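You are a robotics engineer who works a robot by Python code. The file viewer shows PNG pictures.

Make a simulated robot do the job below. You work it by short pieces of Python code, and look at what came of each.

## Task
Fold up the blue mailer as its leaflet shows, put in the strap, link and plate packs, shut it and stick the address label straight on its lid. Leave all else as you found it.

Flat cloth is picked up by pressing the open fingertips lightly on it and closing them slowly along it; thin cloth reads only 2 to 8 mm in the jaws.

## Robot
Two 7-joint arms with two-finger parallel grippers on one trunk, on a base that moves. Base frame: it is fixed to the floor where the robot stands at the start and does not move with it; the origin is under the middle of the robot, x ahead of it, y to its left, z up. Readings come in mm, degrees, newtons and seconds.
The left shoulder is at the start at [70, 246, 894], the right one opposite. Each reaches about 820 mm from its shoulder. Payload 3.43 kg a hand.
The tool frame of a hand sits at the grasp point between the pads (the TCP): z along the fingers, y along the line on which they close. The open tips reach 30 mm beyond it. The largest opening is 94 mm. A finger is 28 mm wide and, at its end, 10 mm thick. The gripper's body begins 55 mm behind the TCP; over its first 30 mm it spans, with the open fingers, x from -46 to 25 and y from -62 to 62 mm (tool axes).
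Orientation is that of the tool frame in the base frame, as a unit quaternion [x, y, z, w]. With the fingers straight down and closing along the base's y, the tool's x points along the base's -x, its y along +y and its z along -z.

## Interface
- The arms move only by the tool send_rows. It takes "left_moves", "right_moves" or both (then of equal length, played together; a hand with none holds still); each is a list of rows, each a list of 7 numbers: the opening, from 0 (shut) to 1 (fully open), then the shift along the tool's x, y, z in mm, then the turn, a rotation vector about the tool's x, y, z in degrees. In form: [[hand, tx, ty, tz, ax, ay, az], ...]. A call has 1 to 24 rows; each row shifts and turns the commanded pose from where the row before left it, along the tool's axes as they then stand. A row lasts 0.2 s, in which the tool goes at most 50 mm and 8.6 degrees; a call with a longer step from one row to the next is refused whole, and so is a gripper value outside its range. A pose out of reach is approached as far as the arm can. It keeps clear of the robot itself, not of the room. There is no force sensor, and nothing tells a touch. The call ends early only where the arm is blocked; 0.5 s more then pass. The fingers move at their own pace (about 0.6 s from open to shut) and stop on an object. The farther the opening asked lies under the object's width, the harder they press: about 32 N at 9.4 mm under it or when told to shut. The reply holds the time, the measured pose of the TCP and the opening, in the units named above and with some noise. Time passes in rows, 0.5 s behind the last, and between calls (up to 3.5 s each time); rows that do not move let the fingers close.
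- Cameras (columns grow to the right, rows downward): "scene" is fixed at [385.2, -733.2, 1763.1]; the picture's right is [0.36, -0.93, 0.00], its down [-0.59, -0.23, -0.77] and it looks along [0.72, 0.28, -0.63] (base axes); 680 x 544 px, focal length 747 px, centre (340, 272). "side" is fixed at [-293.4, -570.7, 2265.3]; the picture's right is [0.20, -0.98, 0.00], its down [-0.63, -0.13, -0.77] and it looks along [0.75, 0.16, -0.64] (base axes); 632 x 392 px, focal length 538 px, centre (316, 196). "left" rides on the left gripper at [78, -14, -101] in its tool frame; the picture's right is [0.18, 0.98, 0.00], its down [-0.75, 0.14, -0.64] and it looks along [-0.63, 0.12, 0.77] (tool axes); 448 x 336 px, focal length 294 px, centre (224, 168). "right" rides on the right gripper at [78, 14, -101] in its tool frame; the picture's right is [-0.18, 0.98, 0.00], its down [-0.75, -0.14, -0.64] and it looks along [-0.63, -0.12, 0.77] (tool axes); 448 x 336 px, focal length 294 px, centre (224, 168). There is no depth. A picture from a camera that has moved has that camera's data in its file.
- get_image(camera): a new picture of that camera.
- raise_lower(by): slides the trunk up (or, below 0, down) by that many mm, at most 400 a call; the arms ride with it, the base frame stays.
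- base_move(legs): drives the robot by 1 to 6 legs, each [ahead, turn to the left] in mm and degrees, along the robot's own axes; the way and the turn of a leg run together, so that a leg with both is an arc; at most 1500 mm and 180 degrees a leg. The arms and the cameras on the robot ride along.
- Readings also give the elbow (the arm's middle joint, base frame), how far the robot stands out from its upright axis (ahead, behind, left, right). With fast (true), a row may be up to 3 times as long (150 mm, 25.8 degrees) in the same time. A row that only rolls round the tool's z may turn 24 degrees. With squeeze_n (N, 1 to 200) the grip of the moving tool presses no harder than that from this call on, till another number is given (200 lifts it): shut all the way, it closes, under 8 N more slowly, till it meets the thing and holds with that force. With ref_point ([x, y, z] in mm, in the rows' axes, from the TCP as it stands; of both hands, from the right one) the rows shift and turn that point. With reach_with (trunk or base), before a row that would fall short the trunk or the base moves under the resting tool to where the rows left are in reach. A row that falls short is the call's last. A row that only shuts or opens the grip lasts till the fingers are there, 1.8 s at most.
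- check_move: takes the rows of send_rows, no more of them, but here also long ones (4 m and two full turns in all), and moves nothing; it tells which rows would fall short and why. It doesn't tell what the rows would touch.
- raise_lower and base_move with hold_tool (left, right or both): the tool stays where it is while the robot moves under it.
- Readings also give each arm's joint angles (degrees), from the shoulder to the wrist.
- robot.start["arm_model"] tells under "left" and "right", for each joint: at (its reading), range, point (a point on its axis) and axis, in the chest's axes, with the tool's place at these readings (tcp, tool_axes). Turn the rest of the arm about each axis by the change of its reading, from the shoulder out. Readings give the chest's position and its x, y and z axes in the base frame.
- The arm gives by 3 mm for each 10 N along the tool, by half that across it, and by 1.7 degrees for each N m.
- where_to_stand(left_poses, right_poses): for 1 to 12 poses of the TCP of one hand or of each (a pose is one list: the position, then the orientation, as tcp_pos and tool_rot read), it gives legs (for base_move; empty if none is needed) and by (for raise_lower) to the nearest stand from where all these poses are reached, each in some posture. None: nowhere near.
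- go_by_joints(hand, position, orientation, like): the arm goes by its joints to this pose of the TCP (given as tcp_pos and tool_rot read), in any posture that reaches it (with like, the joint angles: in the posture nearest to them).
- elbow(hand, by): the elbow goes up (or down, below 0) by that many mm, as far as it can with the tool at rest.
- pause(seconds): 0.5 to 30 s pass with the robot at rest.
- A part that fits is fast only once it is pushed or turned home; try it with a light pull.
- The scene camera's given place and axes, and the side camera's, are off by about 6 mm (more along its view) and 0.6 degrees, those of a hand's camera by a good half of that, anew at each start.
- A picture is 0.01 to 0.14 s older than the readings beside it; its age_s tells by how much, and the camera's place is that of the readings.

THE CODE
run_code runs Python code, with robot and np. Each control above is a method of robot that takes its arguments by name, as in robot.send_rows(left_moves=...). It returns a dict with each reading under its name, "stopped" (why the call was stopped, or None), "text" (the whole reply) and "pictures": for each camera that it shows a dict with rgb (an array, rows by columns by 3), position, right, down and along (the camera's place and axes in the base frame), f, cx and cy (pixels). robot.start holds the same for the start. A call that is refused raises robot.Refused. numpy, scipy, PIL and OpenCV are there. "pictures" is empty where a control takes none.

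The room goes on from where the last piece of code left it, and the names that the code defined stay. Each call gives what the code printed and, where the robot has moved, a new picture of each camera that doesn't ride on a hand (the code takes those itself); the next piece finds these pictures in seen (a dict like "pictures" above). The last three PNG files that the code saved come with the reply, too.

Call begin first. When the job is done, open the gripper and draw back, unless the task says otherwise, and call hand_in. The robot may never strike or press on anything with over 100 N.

Request:
begin()

```text
The code runs in /workdir/runs/start0.
clock: 0.0
left_tcp_pos: [597.3, 103.3, 1001.2]
left_tool_rot: [0.0, 1.0, 0.0, -0.001]
left_grip_width: 94.0
left_joint angles: [132.8, -8.2, 22.4, 26.1, 39.6, -136.0, 68.9]
left_elbow: [296.3, 195.7, 1066.0]
right_tcp_pos: [401.9, -230.8, 1068.8]
right_tool_rot: [0.0, 1.0, 0.0, -0.001]
right_grip_width: 94.0
right_joint angles: [169.6, 34.6, 43.9, 87.1, 18.1, -136.9, 86.2]
right_elbow: [138.8, -395.2, 1136.6]
trunk travel left (down, up): [-474.0, 366.0]
robot x, y, heading: [-1.1, 1.5, -0.2]
stands out: [653.0, 272.0, 309.0, 474.0]
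chest position: [0.2, 0.6, 893.8]
chest axes: [[1.0, 0.0, -0.0001], [0.0, 1.0, 0.0001], [0.0001, -0.0001, 1.0]]
at 0 s; pictures: scene, side
```

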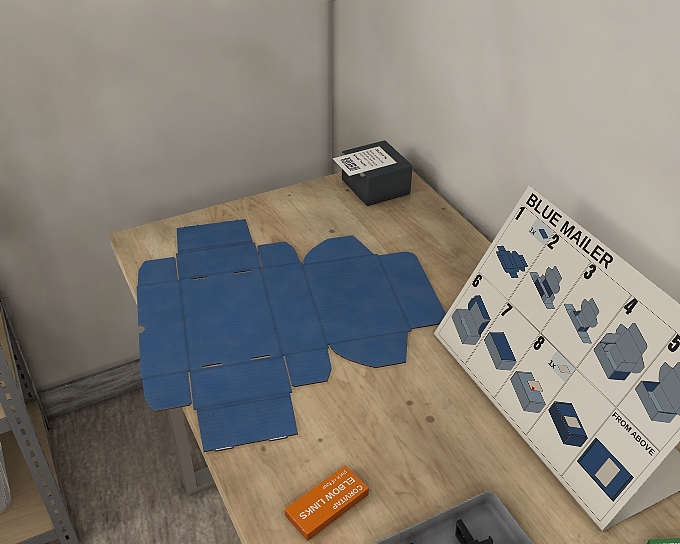

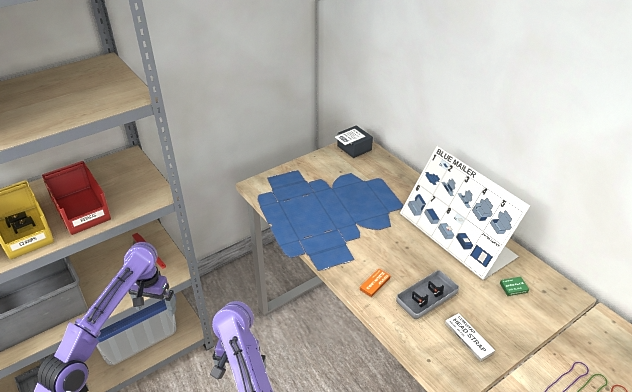

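```python
import json, os
from PIL import Image
print(robot.start.keys())
for k,v in robot.start.items():
    if k not in('pictures','text'): print(k, v)
P=robot.start['pictures']
for k,v in P.items():
    print(k,{a:b for a,b in v.items() if a!='rgb'})
im=Image.fromarray(P['scene']['rgb'])
im.crop((425,175,680,544)).resize((1020,1476),Image.LANCZOS).save('leaf.png')
im.crop((100,130,460,470)).resize((1440,1360),Image.LANCZOS).save('mail.png')
im=Image.fromarray(P['side']['rgb'])
im.crop((220,100,632,392)).resize((412*3,292*3),Image.LANCZOS).save('side.png')
print([m for m in dir(robot) if not m.startswith('_')])
```

```text
dict_keys(['stopped', 'text', 'clock', 'left_tcp_pos', 'left_tool_rot', 'left_grip_width', 'left_joint angles', 'left_elbow', 'right_tcp_pos', 'right_tool_rot', 'right_grip_width', 'right_joint angles', 'right_elbow', 'trunk travel left (down, up)', 'robot x, y, heading', 'stands out', 'chest position', 'chest axes', 'pictures', 'arm_model'])
stopped None
clock 0.0
left_tcp_pos [597.3, 103.3, 1001.2]
left_tool_rot [0.0, 1.0, 0.0, -0.001]
left_grip_width 94.0
left_joint angles [132.8, -8.2, 22.4, 26.1, 39.6, -136.0, 68.9]
left_elbow [296.3, 195.7, 1066.0]
right_tcp_pos [401.9, -230.8, 1068.8]
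right_tool_rot [0.0, 1.0, 0.0, -0.001]
right_grip_width 94.0
right_joint angles [169.6, 34.6, 43.9, 87.1, 18.1, -136.9, 86.2]
right_elbow [138.8, -395.2, 1136.6]
trunk travel left (down, up) [-474.0, 366.0]
robot x, y, heading [-1.1, 1.5, -0.2]
stands out [653.0, 272.0, 309.0, 474.0]
chest position [0.2, 0.6, 893.8]
chest axes [[1.0, 0.0, -0.0001], [0.0, 1.0, 0.0001], [0.0001, -0.0001, 1.0]]
arm_model {'left': {'at': [132.77, -8.15, 22.43, 26.06, 39.55, -136.01, 68.92], 'range': [[-66.0, 170.0], [-23.0, 147.0], [-147.0, 147.0], [2.0, 144.0], [-164.0, 164.0], [-164.0, 164.0], [-172.0, 172.0]], 'point': [[69.9, 177.2, 0.1], [69.9, 246.4, 0.1], [133.0, 234.0, 58.5], [297.7, 194.1, 173.5], [389.0, 170.9, 232.3], [596.2, 104.2, 298.3], [596.2, 104.2, 243.3]], 'axis': [[0.0, -1.0, 0.0001], [-0.6792, 0.0001, 0.7339], [-0.7265, 0.1418, -0.6724], [0.3554, 0.915, -0.1911], [-0.911, 0.2933, -0.2898], [-0.8082, -0.3114, 0.4998], [-0.0005, 0.0, 1.0]], 'slides': [False, False, False, False, False, False, False], 'tcp': [596.3, 104.2, 108.3], 'tool_axes': [[-1.0, 0.0, -0.0005], [0.0, 1.0, 0.0], [0.0005, 0.0, -1.0]]}, 'right': {'at': [169.6, 34.65, 43.9, 87.14, 18.11, -136.92, 86.23], 'range': [[-66.0, 170.0], [-23.0, 147.0], [-147.0, 147.0], [2.0, 144.0], [-164.0, 164.0], [-164.0, 164.0], [-172.0, 172.0]], 'point': [[69.9, -177.0, 0.1], [69.9, -246.2, 0.1], [82.8, -295.6, 70.4], [136.0, -393.9, 242.0], [223.4, -353.6, 297.5], [402.2, -230.5, 365.3], [402.2, -230.5, 310.3]], 'axis': [[0.0, -1.0, 0.0001], [0.9836, 0.0, -0.1804], [0.1484, -0.5685, 0.8092], [-0.6082, 0.5928, 0.528], [0.7862, 0.5414, 0.2978], [0.8644, -0.0566, -0.4996], [0.0006, -0.0003, -1.0]], 'slides': [False, False, False, False, False, False, False], 'tcp': [402.3, -230.5, 175.3], 'tool_axes': [[-1.0, -0.0005, -0.0006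], [-0.0005, 1.0, -0.0003], [0.0006, -0.0003, -1.0]]}}
scene {'position': array([ 385.2, -733.2, 1763.1]), 'right': array([ 0.3577, -0.9338,  0.    ]), 'down': array([-0.5912, -0.2265, -0.7741]), 'along': array([ 0.7229,  0.2769, -0.6331]), 'f': 746.8, 'cx': 340.0, 'cy': 272.0, 'age_s': 0.029}
right {'position': array([ 326.7, -216.2, 1169.1]), 'right': array([ 1.821e-01,  9.833e-01, -8.000e-04]), 'down': array([ 0.753 , -0.139 ,  0.6432]), 'along': array([ 0.6323, -0.1178, -0.7657]), 'f': 294.5, 'cx': 224.0, 'cy': 168.0, 'age_s': 0.043}
left {'position': array([ 519.4,   89. , 1103.8]), 'right': array([-1.844e-01,  9.828e-01,  3.000e-04]), 'down': array([0.7532, 0.141 , 0.6425]), 'along': array([ 0.6314,  0.1187, -0.7663]), 'f': 294.5, 'cx': 224.0, 'cy': 168.0, 'age_s': 0.022}
side {'position': array([-293.4, -570.7, 2265.3]), 'right': array([ 0.204, -0.979,  0.   ]), 'down': array([-0.6289, -0.1311, -0.7663]), 'along': array([ 0.7502,  0.1563, -0.6425]), 'f': 538.5, 'cx': 316.0, 'cy': 196.0, 'age_s': 0.042}
['Refused', 'start']
at 0 s; pictures: leaf.png, mail.png, side.png
```

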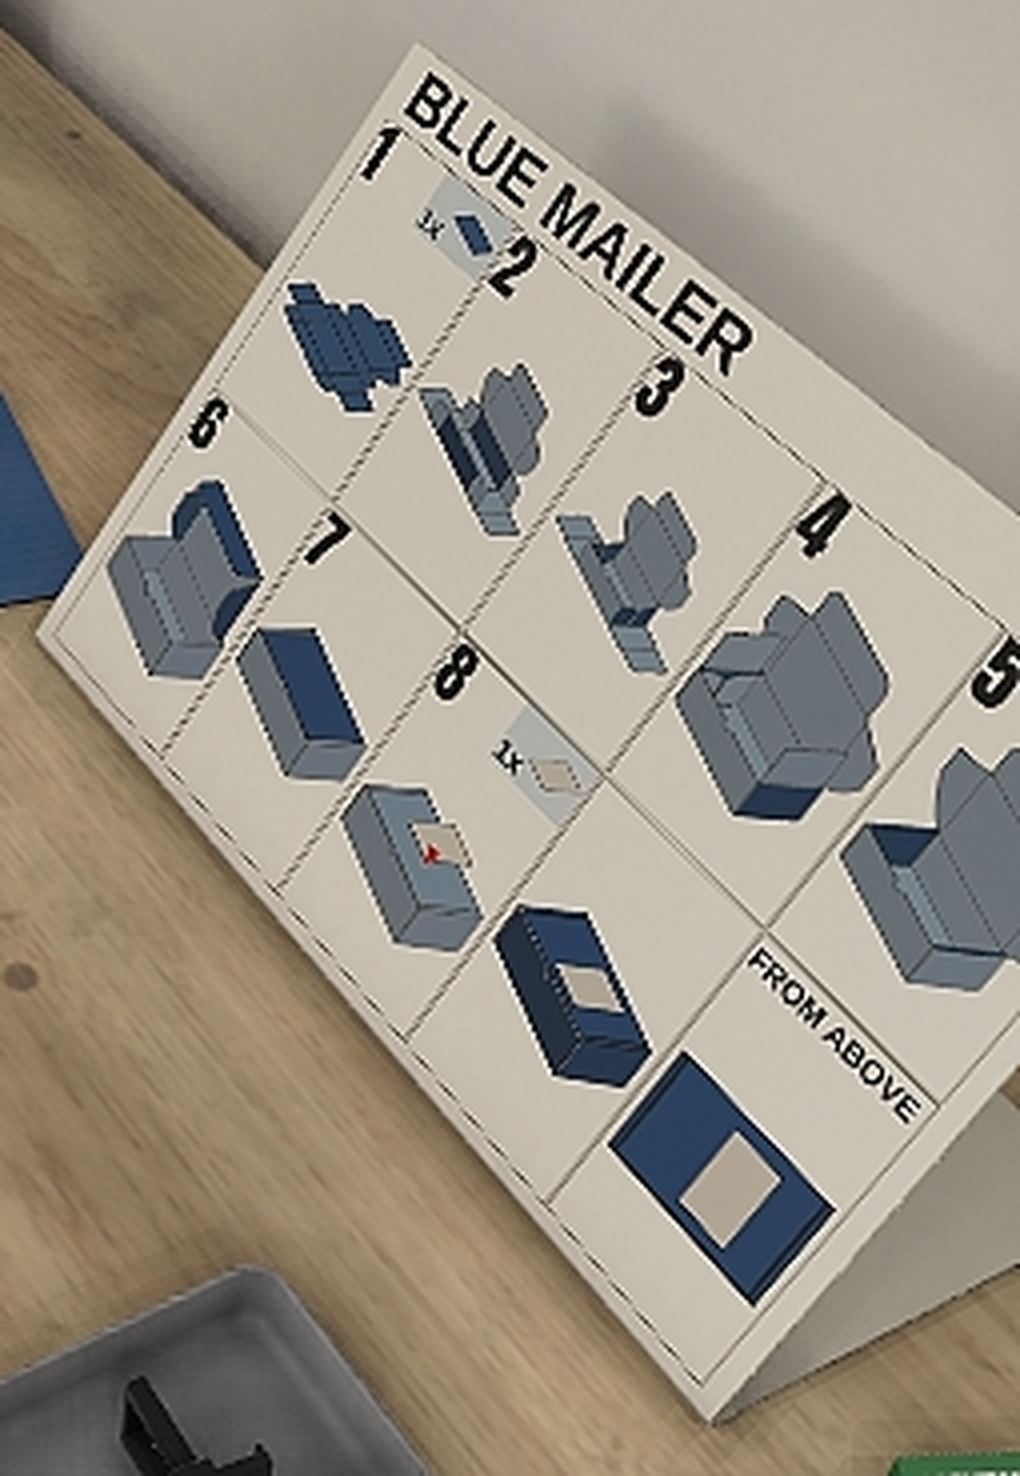

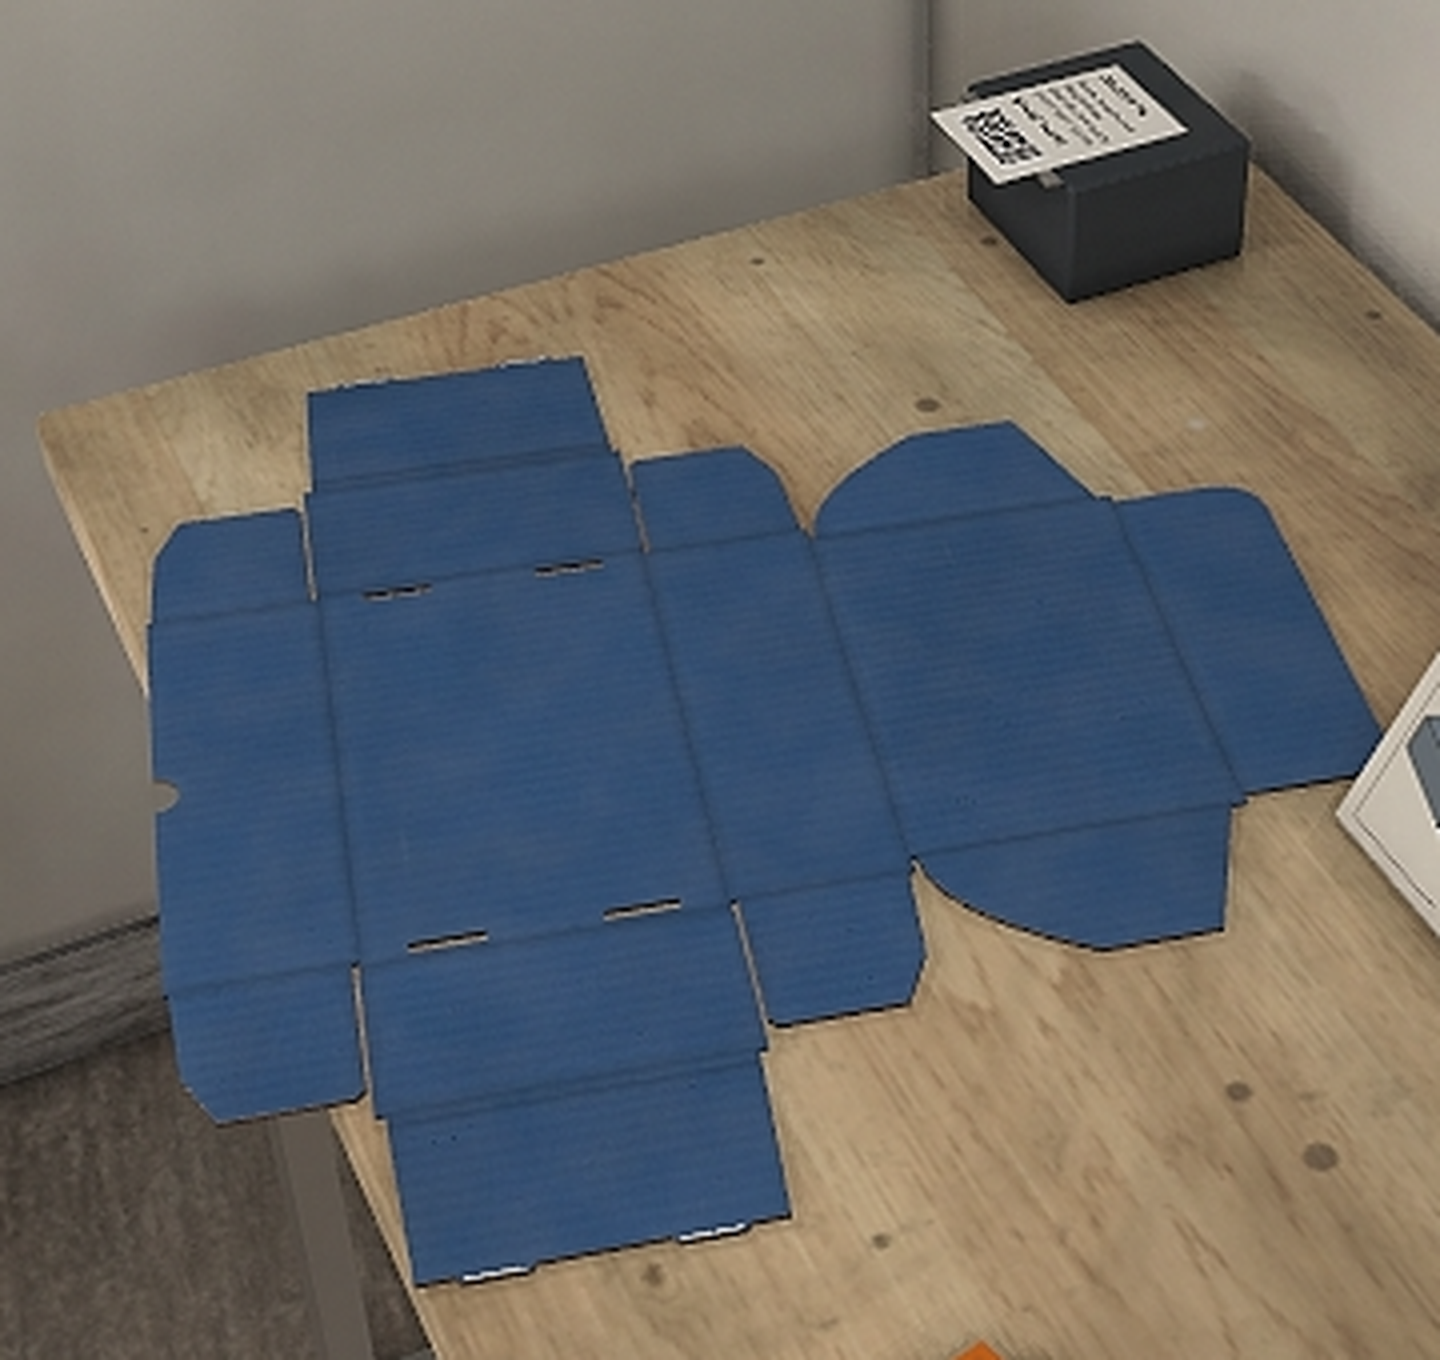

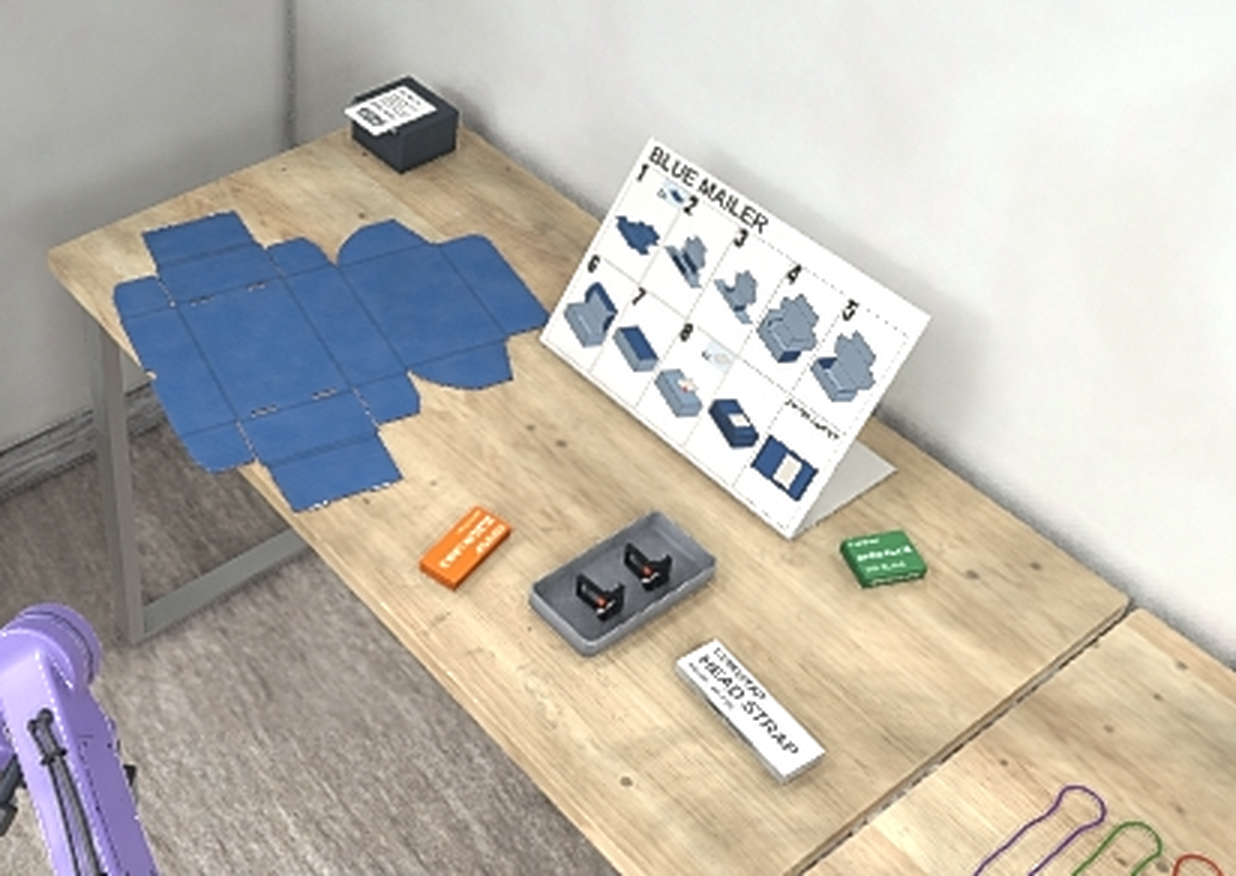

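```python
from scipy.spatial.transform import Rotation as Rot
import cv2
np.set_printoptions(precision=1,suppress=True,linewidth=150)
def ray(c,u,v):
    d=np.array(c['along'])+np.array(c['right'])*(u-c['cx'])/c['f']+np.array(c['down'])*(v-c['cy'])/c['f']
    return np.array(c['position'],float),d/np.linalg.norm(d)
def onz(c,u,v,z):
    o,d=ray(c,u,v); return o+d*(z-o[2])/d[2]
def proj(c,p):
    q=np.array(p,float)-c['position']; z=q@c['along']
    return np.stack([c['cx']+c['f']*(q@c['right'])/z,c['cy']+c['f']*(q@c['down'])/z],-1)
def tri(*obs):
    A=np.zeros((3,3));b=np.zeros(3);rs=[]
    for c,u,v in obs:
        o,d=ray(c,u,v);M=np.eye(3)-np.outer(d,d);A+=M;b+=M@o;rs.append((o,M))
    p=np.linalg.solve(A,b)
    return p,[round(float(np.linalg.norm(M@(p-o))),1) for o,M in rs]
S=P['scene'];D=P['side']
def sc(x,y): return (S,100+x/4,130+y/4)
def sd(x,y): return (D,220+x/3,100+y/3)
pairs={'tablecorner':((40,415),(48,252)),'Lflap near':((308,393),(143,231)),'Lflap far':((583,357),(235,211)),'Rflap near':((416,1286),(294,513)),'Rflap far':((790,1217),(402,482)),
'base FL':((316,600),(176,305)),'base FR':((357,965),(238,421)),'base BR':((735,902),(352,392)),'base BL':((646,551),(279,277)),'lid BR':((915,858),(408,373)),'lid BL':((813,537),(338,266)),'disp':((1072,302),(404,172)),'label':((931,112),(345,110)),'label2':((996,184),(374,135))}
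for k,(a,b) in pairs.items():
    print(k,*tri(sc(*a),sd(*b)))
```

```text
tablecorner [1304.    91.8  909.4] [4.2, 4.2]
Lflap near [1356.4  -26.5  920.8] [1.6, 1.6]
Lflap far [1425.4 -138.5  922.8] [3.2, 3.2]
Rflap near [ 926.6 -321.4  894.5] [5.5, 5.5]
Rflap far [1001.4 -433.3  893.5] [6.7, 6.7]
base FL [1226.1 -106.6  914.8] [3.5, 3.5]
base FR [1046.9 -229.3  905. ] [4.6, 4.6]
base BR [1130.3 -352.6  902.1] [6.9, 6.9]
base BL [1318.2 -222.7  906.6] [3.6, 3.6]
lid BR [1165.4 -415.9  915.2] [7.9, 7.9]
lid BL [1334.9 -298.6  924.3] [3.3, 3.3]
disp [1515.2 -357.7  954.3] [0.6, 0.6]
label [1569.6 -264.  1008.8] [0.9, 0.9]
label2 [1533.  -311.5  998.8] [1.6, 1.6]
at 0 s; pictures: none, as the robot has not moved
```

```python
def rect(c,z,x0,x1,y0,y1,s=1.0,grid=100,T=None):
    # image: up = +x, left = +y. T: optional 4x4 local->base
    W=int((y1-y0)*s);H=int((x1-x0)*s)
    yy=y1-(np.arange(W)+.5)/s; xx=x1-(np.arange(H)+.5)/s
    X,Y=np.meshgrid(xx,yy,indexing='ij')
    p=np.stack([X,Y,np.full_like(X,z)],-1)
    if T is not None: p=p@T[:3,:3].T+T[:3,3]
    uv=proj(c,p).astype(np.float32)
    dep=(p-c['position'])@c['along']; uv[dep<=1]=-100
    im=cv2.remap(np.ascontiguousarray(c['rgb']),uv[...,0]-.5,uv[...,1]-.5,cv2.INTER_CUBIC)
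    if grid:
        ov=im.copy()
        for x in np.arange(np.ceil(x0/grid)*grid,x1,grid):
            r=int((x1-x)*s);cv2.line(ov,(0,r),(W,r),(255,255,0),1);cv2.putText(im,str(int(x)),(2,r-2),0,.45,(255,0,0),1);cv2.putText(ov,str(int(x)),(2,r-2),0,.45,(255,0,0),1)
        for y in np.arange(np.ceil(y0/grid)*grid,y1,grid):
            r=int((y1-y)*s);cv2.line(ov,(r,0),(r,H),(255,255,0),1);cv2.putText(im,str(int(y)),(r+2,12),0,.45,(255,0,0),1);cv2.putText(ov,str(int(y)),(r+2,12),0,.45,(255,0,0),1)
        im=cv2.addWeighted(im,.7,ov,.3,0)
    return im
def save(im,n): Image.fromarray(im).save(n)
save(rect(D,905,0,2000,-1500,800,.5,200),'a.png')
save(rect(S,905,600,1800,-1100,200,.9,100),'b.png')
save(rect(D,0,0,2600,-1500,1500,.4,200),'c.png')
```

```text
at 0 s; pictures: a.png, b.png, c.png
```

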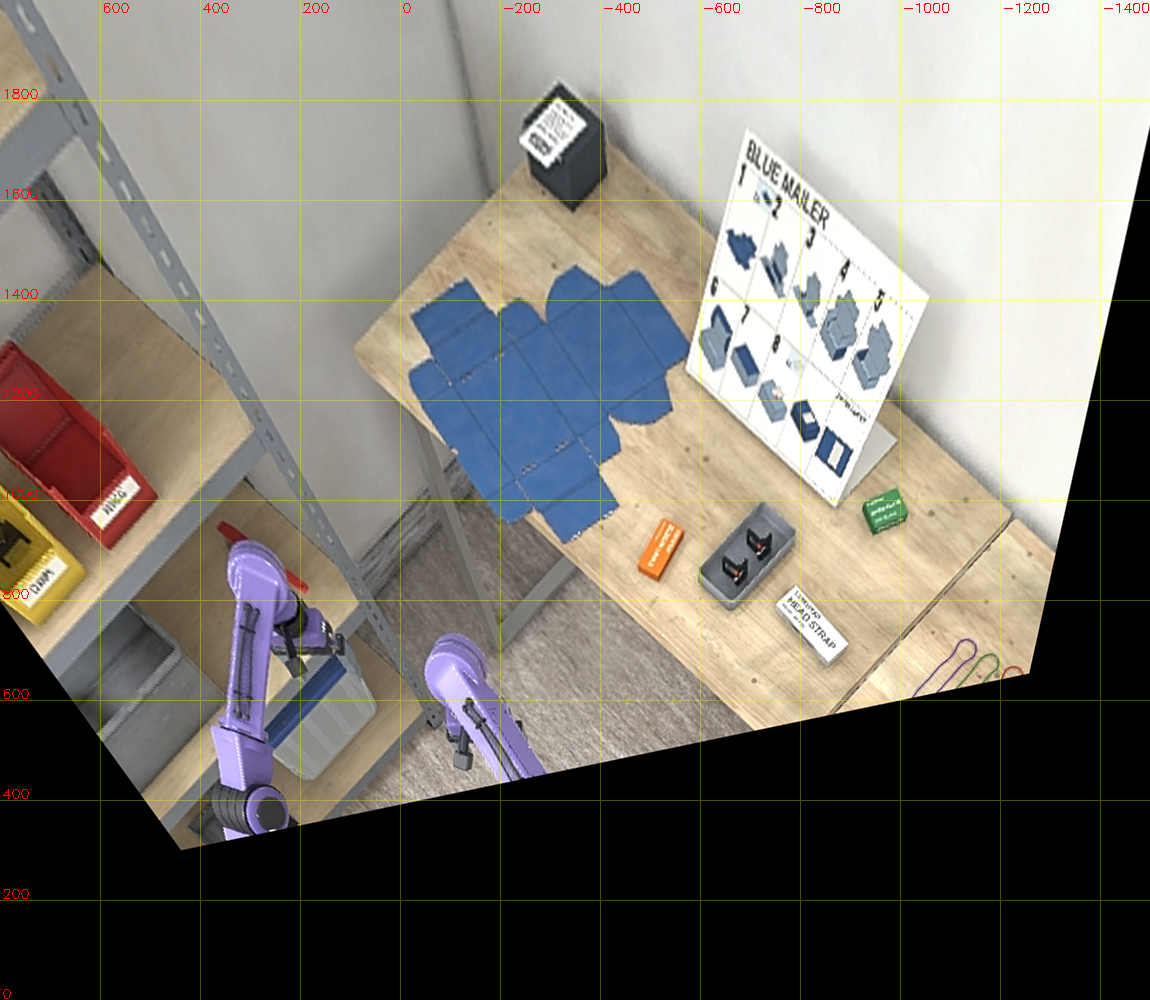

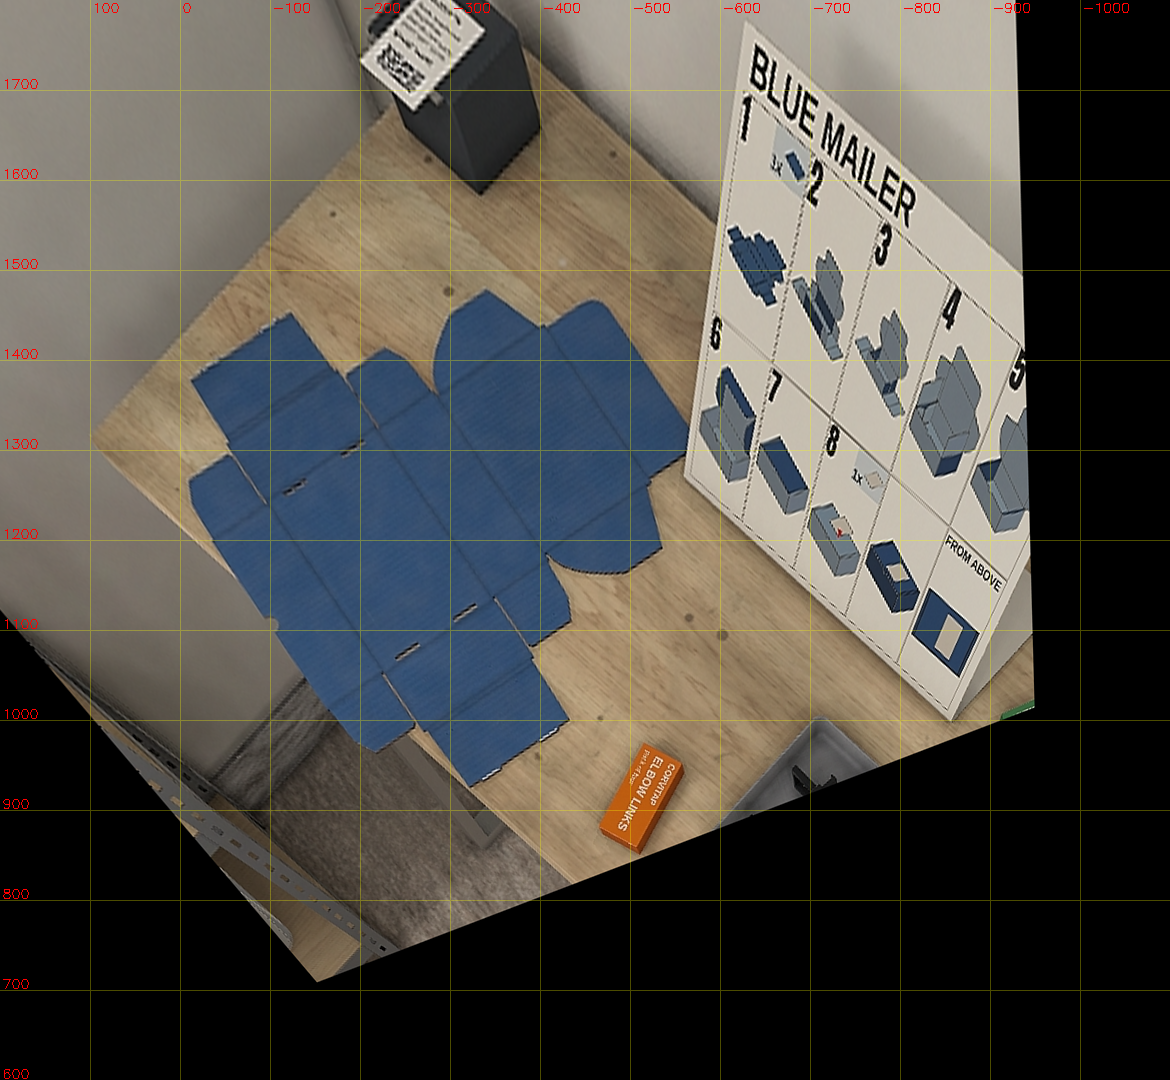

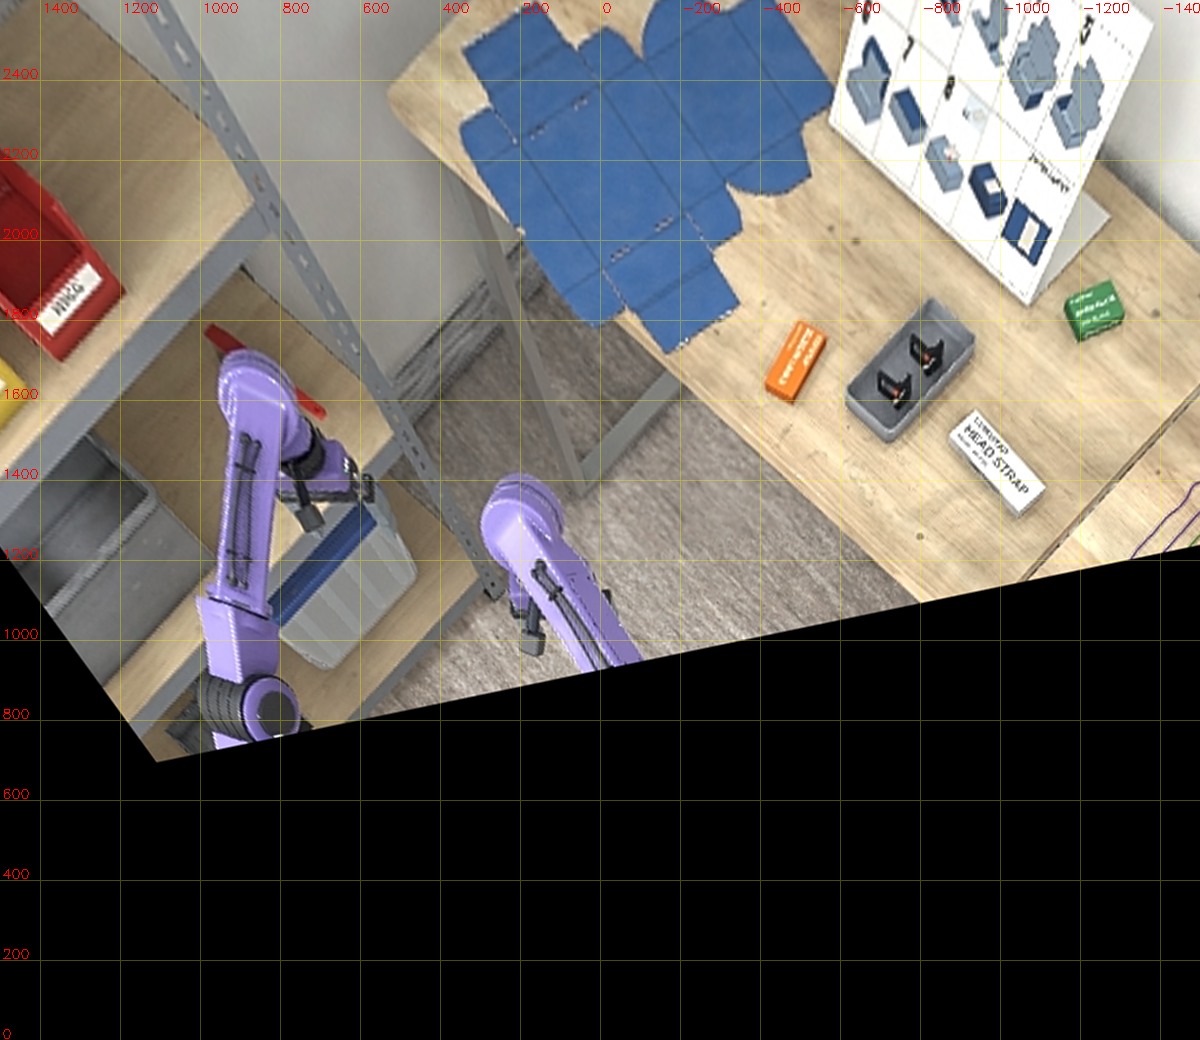

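```python
r=robot.raise_lower(by=300); print(r['text'])
a=robot.get_image(camera='left'); b=robot.get_image(camera='right')
print(a.keys())
save(np.hstack([a['pictures']['left']['rgb'],b['pictures']['right']['rgb']]),'a.png')
```

```text
clock: 4.3
left_tcp_pos: [597.4, 104.2, 1301.4]
left_tool_rot: [0.0, 1.0, 0.0, -0.001]
left_grip_width: 94.0
left_joint angles: [132.7, -8.1, 22.7, 26.1, 39.2, -136.0, 68.9]
left_elbow: [297.2, 193.3, 1368.4]
right_tcp_pos: [402.2, -231.3, 1369.0]
right_tool_rot: [0.0, 1.0, 0.0, -0.001]
right_grip_width: 94.0
right_joint angles: [169.6, 34.8, 43.9, 87.2, 18.1, -137.0, 86.3]
right_elbow: [134.3, -393.9, 1435.6]
trunk travel left (down, up): [-774.0, 66.0]
robot x, y, heading: [-1.1, 1.5, -0.2]
stands out: [654.0, 272.0, 309.0, 475.0]
chest position: [0.6, -0.8, 1192.9]
chest axes: [[1.0, 0.0, -0.0003], [0.0, 1.0, 0.0], [0.0003, 0.0, 1.0]]
dict_keys(['stopped', 'text', 'taken', 'pictures'])
at 4 s; pictures: scene, side, a.png
```

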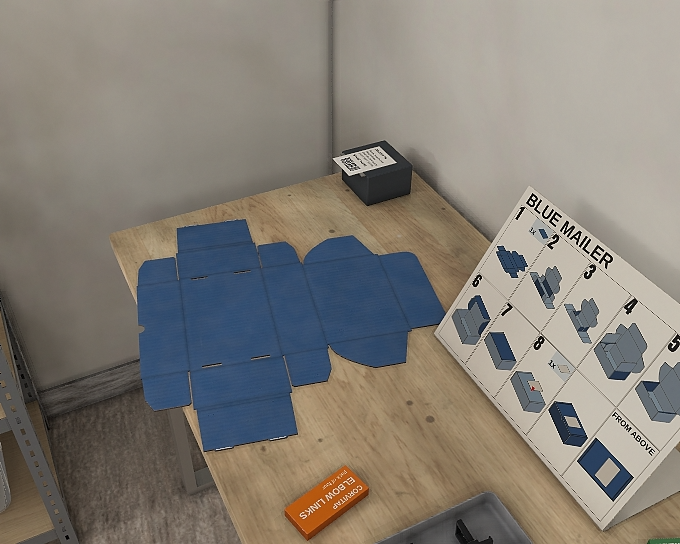

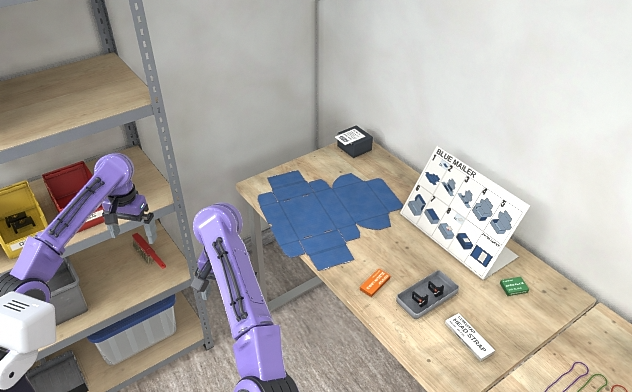

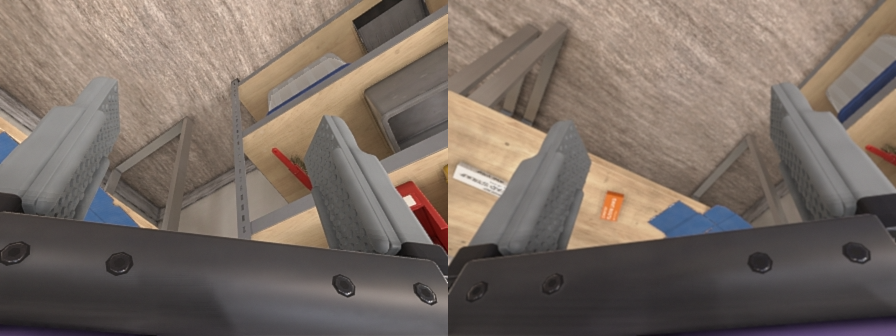

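```python
from scipy.spatial.transform import Slerp
ST={'last':r}
CMD={}
GR={'left':1.0,'right':1.0}
def upd(r):
    ST['last']=r; return r
def meas(h,r=None):
    r=r or ST['last']; return np.array(r[h+'_tcp_pos'],float),Rot.from_quat(r[h+'_tool_rot'])
def sync(*hs):
    for h in hs or('left','right'): CMD[h]=meas(h)
sync()
def mkrows(h,poses,start=None):
    p,R=start or CMD[h]; rows=[]
    for (q,Q,g) in poses:
        rows.append([float(np.clip(g,0,1))]+list(map(float,R.inv().apply(q-p)))+list(map(float,np.degrees((R.inv()*Q).as_rotvec()))))
        p,R=q,Q
    return rows
def nsteps(a,b,v,w):
    return max(1,int(np.ceil(max(np.linalg.norm(b[0]-a[0])/v,np.degrees((a[1].inv()*b[1]).magnitude())/w)-1e-6)))
def interp(a,b,n):
    rv=(a[1].inv()*b[1]).as_rotvec()
    return [(a[0]+(b[0]-a[0])*i/n,a[1]*Rot.from_rotvec(rv*i/n),b[2]) for i in range(1,n+1)]
def play(PL=None,PR=None,**kw):
    n=len(PL or PR); r=None
    for i in range(0,n,24):
        a={}
        if PL: a['left_moves']=mkrows('left',PL[i:i+24])
        if PR: a['right_moves']=mkrows('right',PR[i:i+24])
        r=upd(robot.send_rows(**a,**kw))
        for h,Q in(('left',PL),('right',PR)):
            if Q: e=Q[i:i+24][-1]; CMD[h]=(e[0].copy(),e[1]); GR[h]=e[2]
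        if r['stopped']:
            print('STOPPED',r['stopped']); print(r['text']); sync(*[h for h,Q in(('left',PL),('right',PR)) if Q]); raise RuntimeError('stopped')
    return r
def err(h):
    p,R=meas(h); return p-CMD[h][0],np.degrees((R*CMD[h][1].inv()).as_rotvec())
def status():
    r=ST['last']
    for h in('left','right'):
        print(h,np.array(r[h+'_tcp_pos']),'w',r[h+'_grip_width'],'err',*err(h),'q',r[h+'_joint angles'],'elb',r[h+'_elbow'])
    print('base',r['robot x, y, heading'],'chest',r['chest position'],'t',r['clock'])
def shot(cam):
    return robot.get_image(camera=cam)['pictures'][cam]
RD=Rot.from_quat([0,1,0,0])
p,R=CMD['left']; a=(p,R,1); b=(np.array([430,200,1330.]),RD,1)
play(PL=interp(a,b,nsteps(a,b,40,8)))
status()
r=upd(robot.base_move(legs=[[560,0],[0,-43.5]])); sync(); print(r['text'])
```

```text
left [ 427.1  201.1 1331. ] w 94.0 err [-2.9  1.1  1. ] [ 0.  -0.2 -0.1] q [169.7, 27.3, 36.6, 89.5, 12.8, -120.4, 73.1] elb [141.7, 362.0, 1451.5]
right [ 401.9 -229.2 1369.2] w 94.0 err [-0.3  2.1  0.2] [-0.1  0.   0. ] q [169.6, 34.7, 43.9, 87.2, 18.1, -136.9, 86.3] elb [134.3, -393.9, 1435.6]
base [-1.1, 1.5, -0.2] chest [0.5, -0.5, 1193.0] t 6.0
clock: 11.7
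left_tcp_pos: [1007.5, -149.8, 1330.2]
left_tool_rot: [0.371, 0.929, -0.001, 0.002]
left_grip_width: 94.0
left_joint angles: [169.7, 27.4, 36.6, 89.6, 12.7, -120.3, 73.1]
left_elbow: [912.6, 165.9, 1448.6]
right_tcp_pos: [691.8, -445.4, 1369.0]
right_tool_rot: [0.372, 0.928, 0.001, 0.0]
right_grip_width: 94.0
right_joint angles: [169.6, 34.6, 43.8, 87.1, 18.1, -136.8, 86.1]
right_elbow: [387.5, -378.6, 1438.0]
trunk travel left (down, up): [-774.0, 66.0]
robot x, y, heading: [558.7, -2.0, -43.7]
stands out: [481.0, 272.0, 442.0, 475.0]
chest position: [559.4, -2.1, 1193.5]
chest axes: [[0.7245, -0.6893, -0.0002], [0.6893, 0.7245, 0.0004], [-0.0001, -0.0004, 1.0]]
at 12 s; pictures: scene, side
```

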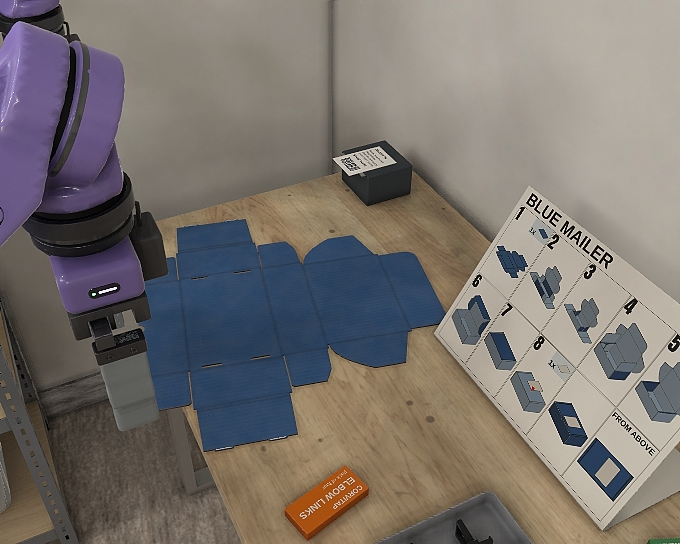

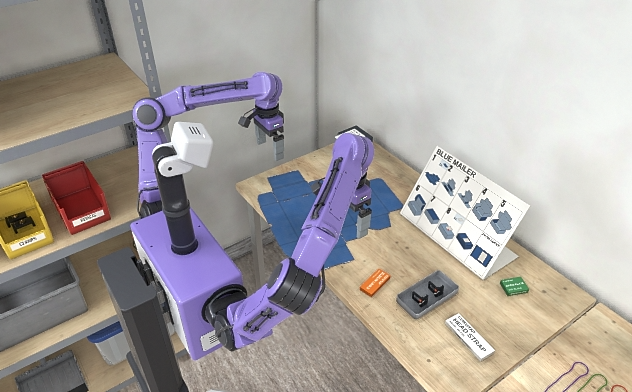

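```python
TH=-43.5
RW=Rot.from_euler('z',TH,degrees=True)   # W->base
def toW(p): return RW.inv().apply(np.array(p,float))
def toB(p): return RW.apply(np.array(p,float))
def meas(h,r=None):
    r=r or ST['last']; return toW(r[h+'_tcp_pos']),RW.inv()*Rot.from_quat(r[h+'_tool_rot'])
def camW(c):
    c=dict(c)
    for k in('position','right','down','along'): c[k]=toW(c[k])
    return c
def shot(cam):
    return camW(robot.get_image(camera=cam)['pictures'][cam])
def status():
    r=ST['last']
    for h in('left','right'):
        print(h,meas(h)[0],'w',r[h+'_grip_width'],'err',*err(h),'q',np.round(r[h+'_joint angles']).astype(int).tolist(),'elb',toW(r[h+'_elbow']))
    b=r['robot x, y, heading']
    print('base',toW([b[0],b[1],0])[:2],round(b[2]-TH,1),'chest',toW(r['chest position']),'t',r['clock'])
def RR(z,y):
    z=np.array(z,float);z/=np.linalg.norm(z);y=np.array(y,float);y=y-z*(y@z);y/=np.linalg.norm(y)
    return Rot.from_matrix(np.stack([np.cross(y,z),y,z],1))
def rx(a): return Rot.from_euler('x',a,degrees=True)
def ry(a): return Rot.from_euler('y',a,degrees=True)
def rz(a): return Rot.from_euler('z',a,degrees=True)
def V(*a): return np.array(a,float)
def path(h,wps,v=40,w=8):
    cur=(CMD[h][0],CMD[h][1],GR[h]);out=[]
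    for wp in wps:
        wp=list(wp)+[None]*(3-len(wp))
        b=(cur[0] if wp[0] is None else np.array(wp[0],float),cur[1] if wp[1] is None else wp[1],cur[2] if wp[2] is None else wp[2])
        out+=interp(cur,b,nsteps(cur,b,v,w));cur=b
    return out
def go(h,p=None,R=None,g=None,v=40,w=8,**kw):
    Q=path(h,[(p,R,g)],v,w)
    return play(**{'PL' if h=='left' else 'PR':Q},**kw)
def gop(h,wps,v=40,w=8,**kw):
    return play(**{'PL' if h=='left' else 'PR':path(h,wps,v,w)},**kw)
def chk(h,wps):
    cur=(CMD[h][0],CMD[h][1],GR[h]);Q=[]
    for wp in wps:
        wp=list(wp)+[None]*(3-len(wp))
        cur=(cur[0] if wp[0] is None else np.array(wp[0],float),cur[1] if wp[1] is None else wp[1],cur[2] if wp[2] is None else wp[2]);Q.append(cur)
    return robot.check_move(**{h+'_moves':mkrows(h,Q)})
def up(c,k=2,flip=True):
    im=c['rgb'][::-1,::-1] if flip else c['rgb']
    return cv2.resize(np.ascontiguousarray(im),None,fx=k,fy=k,interpolation=cv2.INTER_CUBIC)
sync(); status()
S0=camW(S);D0=camW(D)
save(rect(D0,905,700,1600,-400,1100,.8,100),'a.png')
for nm,(a,b) in {'TL':((415,44),(651,138)),'BL':((36,633),(539,340)),'BR':((712,1425),(789,540))}.items():
    print(nm,tri((S0,425+a[0]/4,175+a[1]/4),(D0,220+b[0]/3,100+b[1]/3)))
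x=chk('right',[([1150,270,1200],ry(-25)*RD)]);print(x)
```

```text
left [ 833.9  584.9 1330.2] w 94.0 err [0. 0. 0.] [0. 0. 0.] q [170, 27, 37, 90, 13, -120, 73] elb [ 547.8  748.5 1448.6]
right [ 808.4  153.1 1369. ] w 94.0 err [0. 0. 0.] [0. 0. 0.] q [170, 35, 44, 87, 18, -137, 86] elb [ 541.7   -7.9 1438. ]
base [406.6 383.1] -0.2 chest [ 407.2  383.5 1193.5] t 11.7
TL (array([1387.9,  399.8, 1210.8]), [1.0, 1.0])
BL (array([1284.4,  434.5,  937.1]), [5.5, 5.5])
BR (array([1337.8,   70.1,  871.1]), [8.2, 8.2])
{'stopped': None, 'text': 'right hand would fall short: row 1 (row 1: the arm is stretched; short by 13.0 mm and 1.0 degrees; the last pose is in reach with the trunk moved by 50.0 mm; with reach_with the robot looks for a place from which the rows are in reach)', 'right hand would fall short': 'row 1 (row 1: the arm is stretched; short by 13.0 mm and 1.0 degrees; the last pose is in reach with the trunk moved by 50.0 mm; with reach_with the robot looks for a place from which the rows are in reach)', 'pictures': {}}
at 12 s; pictures: scene, side, a.png
```

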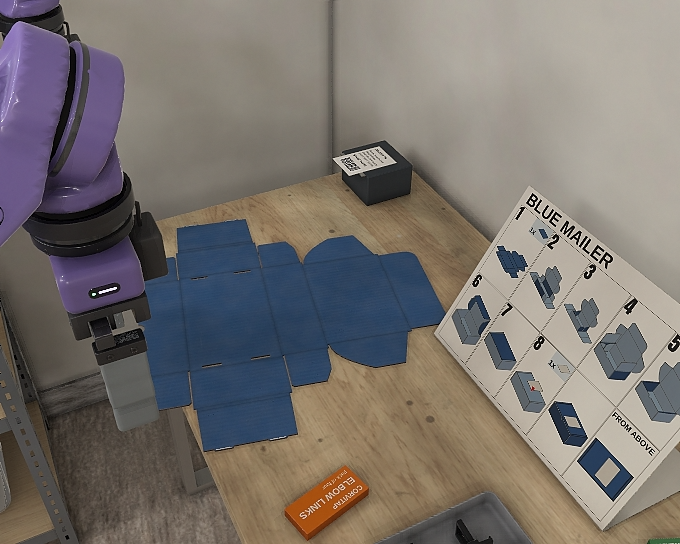

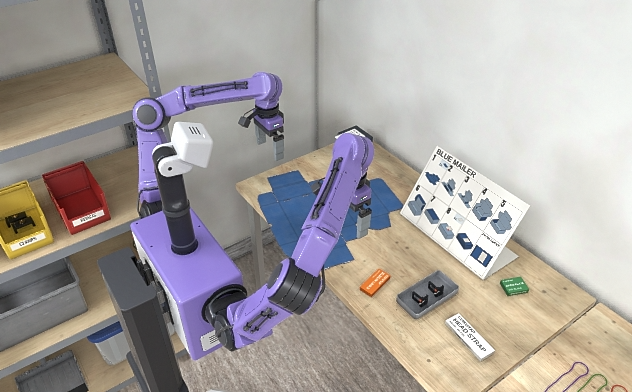

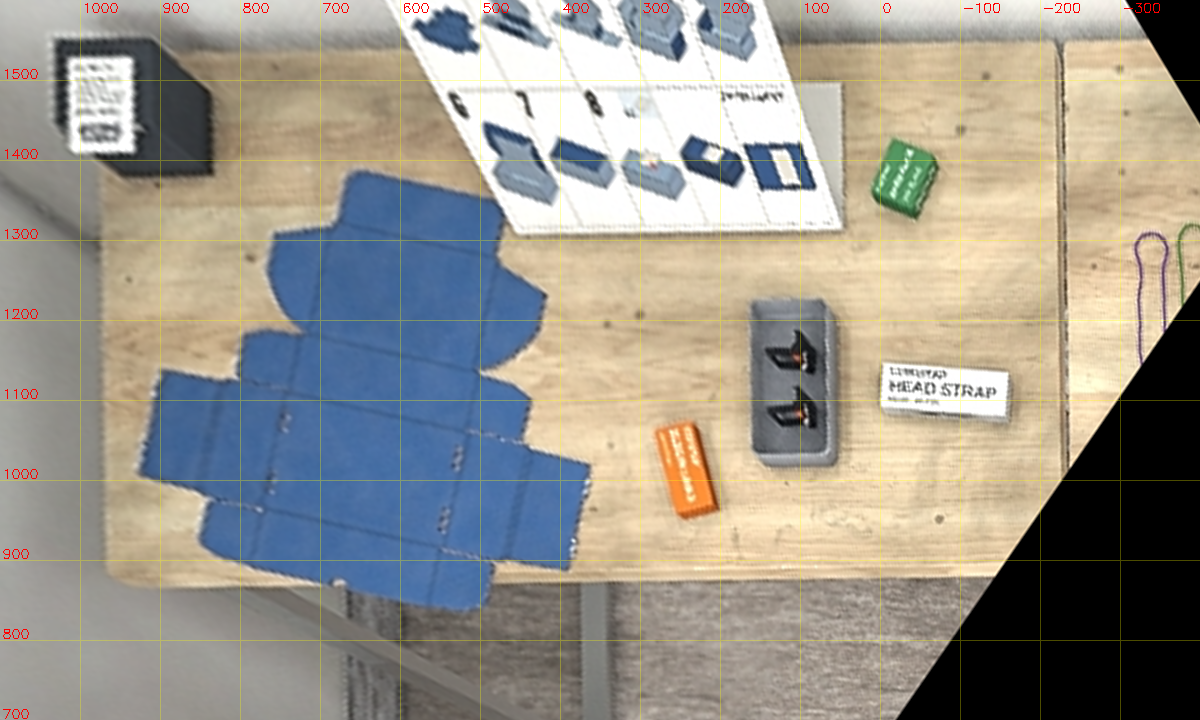

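```python
r=upd(robot.base_move(legs=[[110,0]])); sync(); print(r['stopped'])
go('right',[1130,270,1200],ry(-25)*RD); status()
c1=shot('right'); save(up(c1,2),'a.png')
```

```text
None
left [ 941.6  584.9 1330.3] w 94.0 err [ 0.1  0.2 -0.1] [0. 0. 0.] q [170, 27, 37, 90, 13, -120, 73] elb [ 654.5  745.  1450.5]
right [1130.9  268.5 1199. ] w 94.0 err [ 0.9 -1.5 -1. ] [-0.2  0.  -0.2] q [131, 24, 60, 80, -46, -84, 74] elb [ 800.2   46.  1364.2]
base [510.3 382.5] 0.0 chest [ 514.   383.9 1194.4] t 15.9
at 16 s; pictures: scene, side, a.png
```

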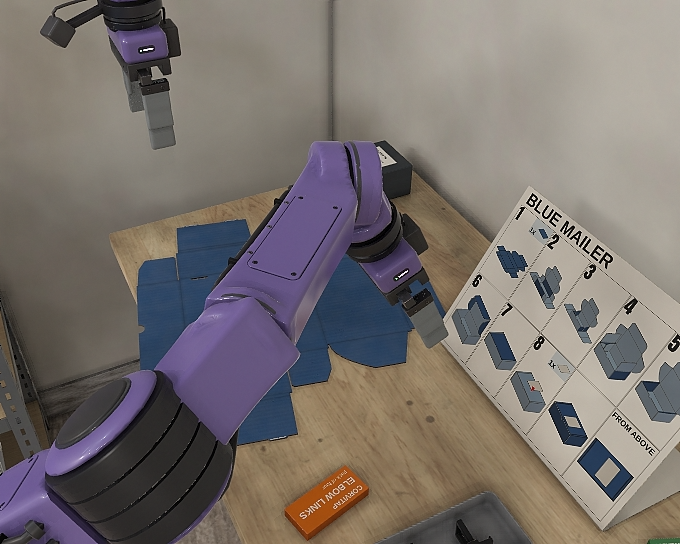

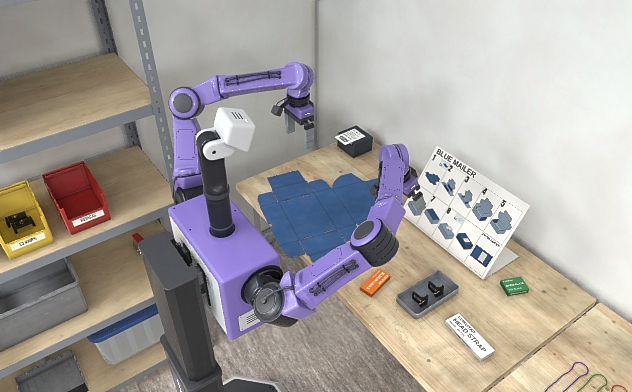

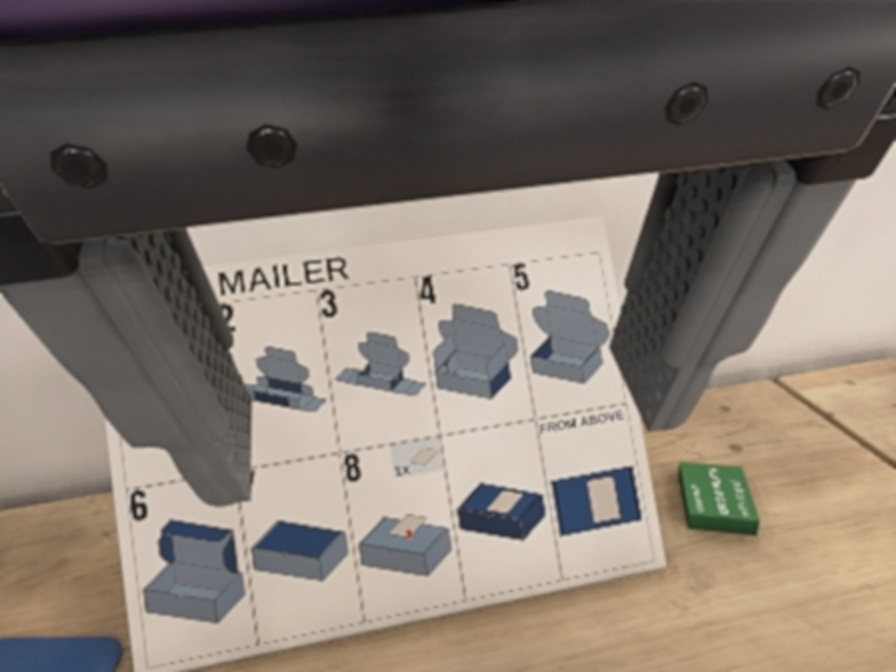

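```python
R1=ry(-45)*RD
go('right',[1270,290,1175],R1); c2=shot('right')
go('right',[1270,160,1175],R1); c3=shot('right')
go('right',[1225,345,1065],R1); c4=shot('right');status()
save(up(c2,3),'a.png');save(up(c3,3),'b.png');save(up(c4,3),'c.png')
```

```text
left [ 941.7  584.5 1330.4] w 94.0 err [ 0.1 -0.1  0. ] [0. 0. 0.] q [170, 27, 37, 90, 13, -120, 73] elb [ 654.5  745.  1450.5]
right [1226.1  343.8 1062.3] w 94.0 err [ 1.1 -1.2 -2.7] [ 0.2 -0.  -0.2] q [115, 7, 51, 69, -84, -53, 88] elb [ 856.   127.4 1300.4]
base [510.3 382.5] 0.0 chest [ 515.   384.2 1194.5] t 20.6
at 21 s; pictures: scene, side, a.png, b.png, c.png
```

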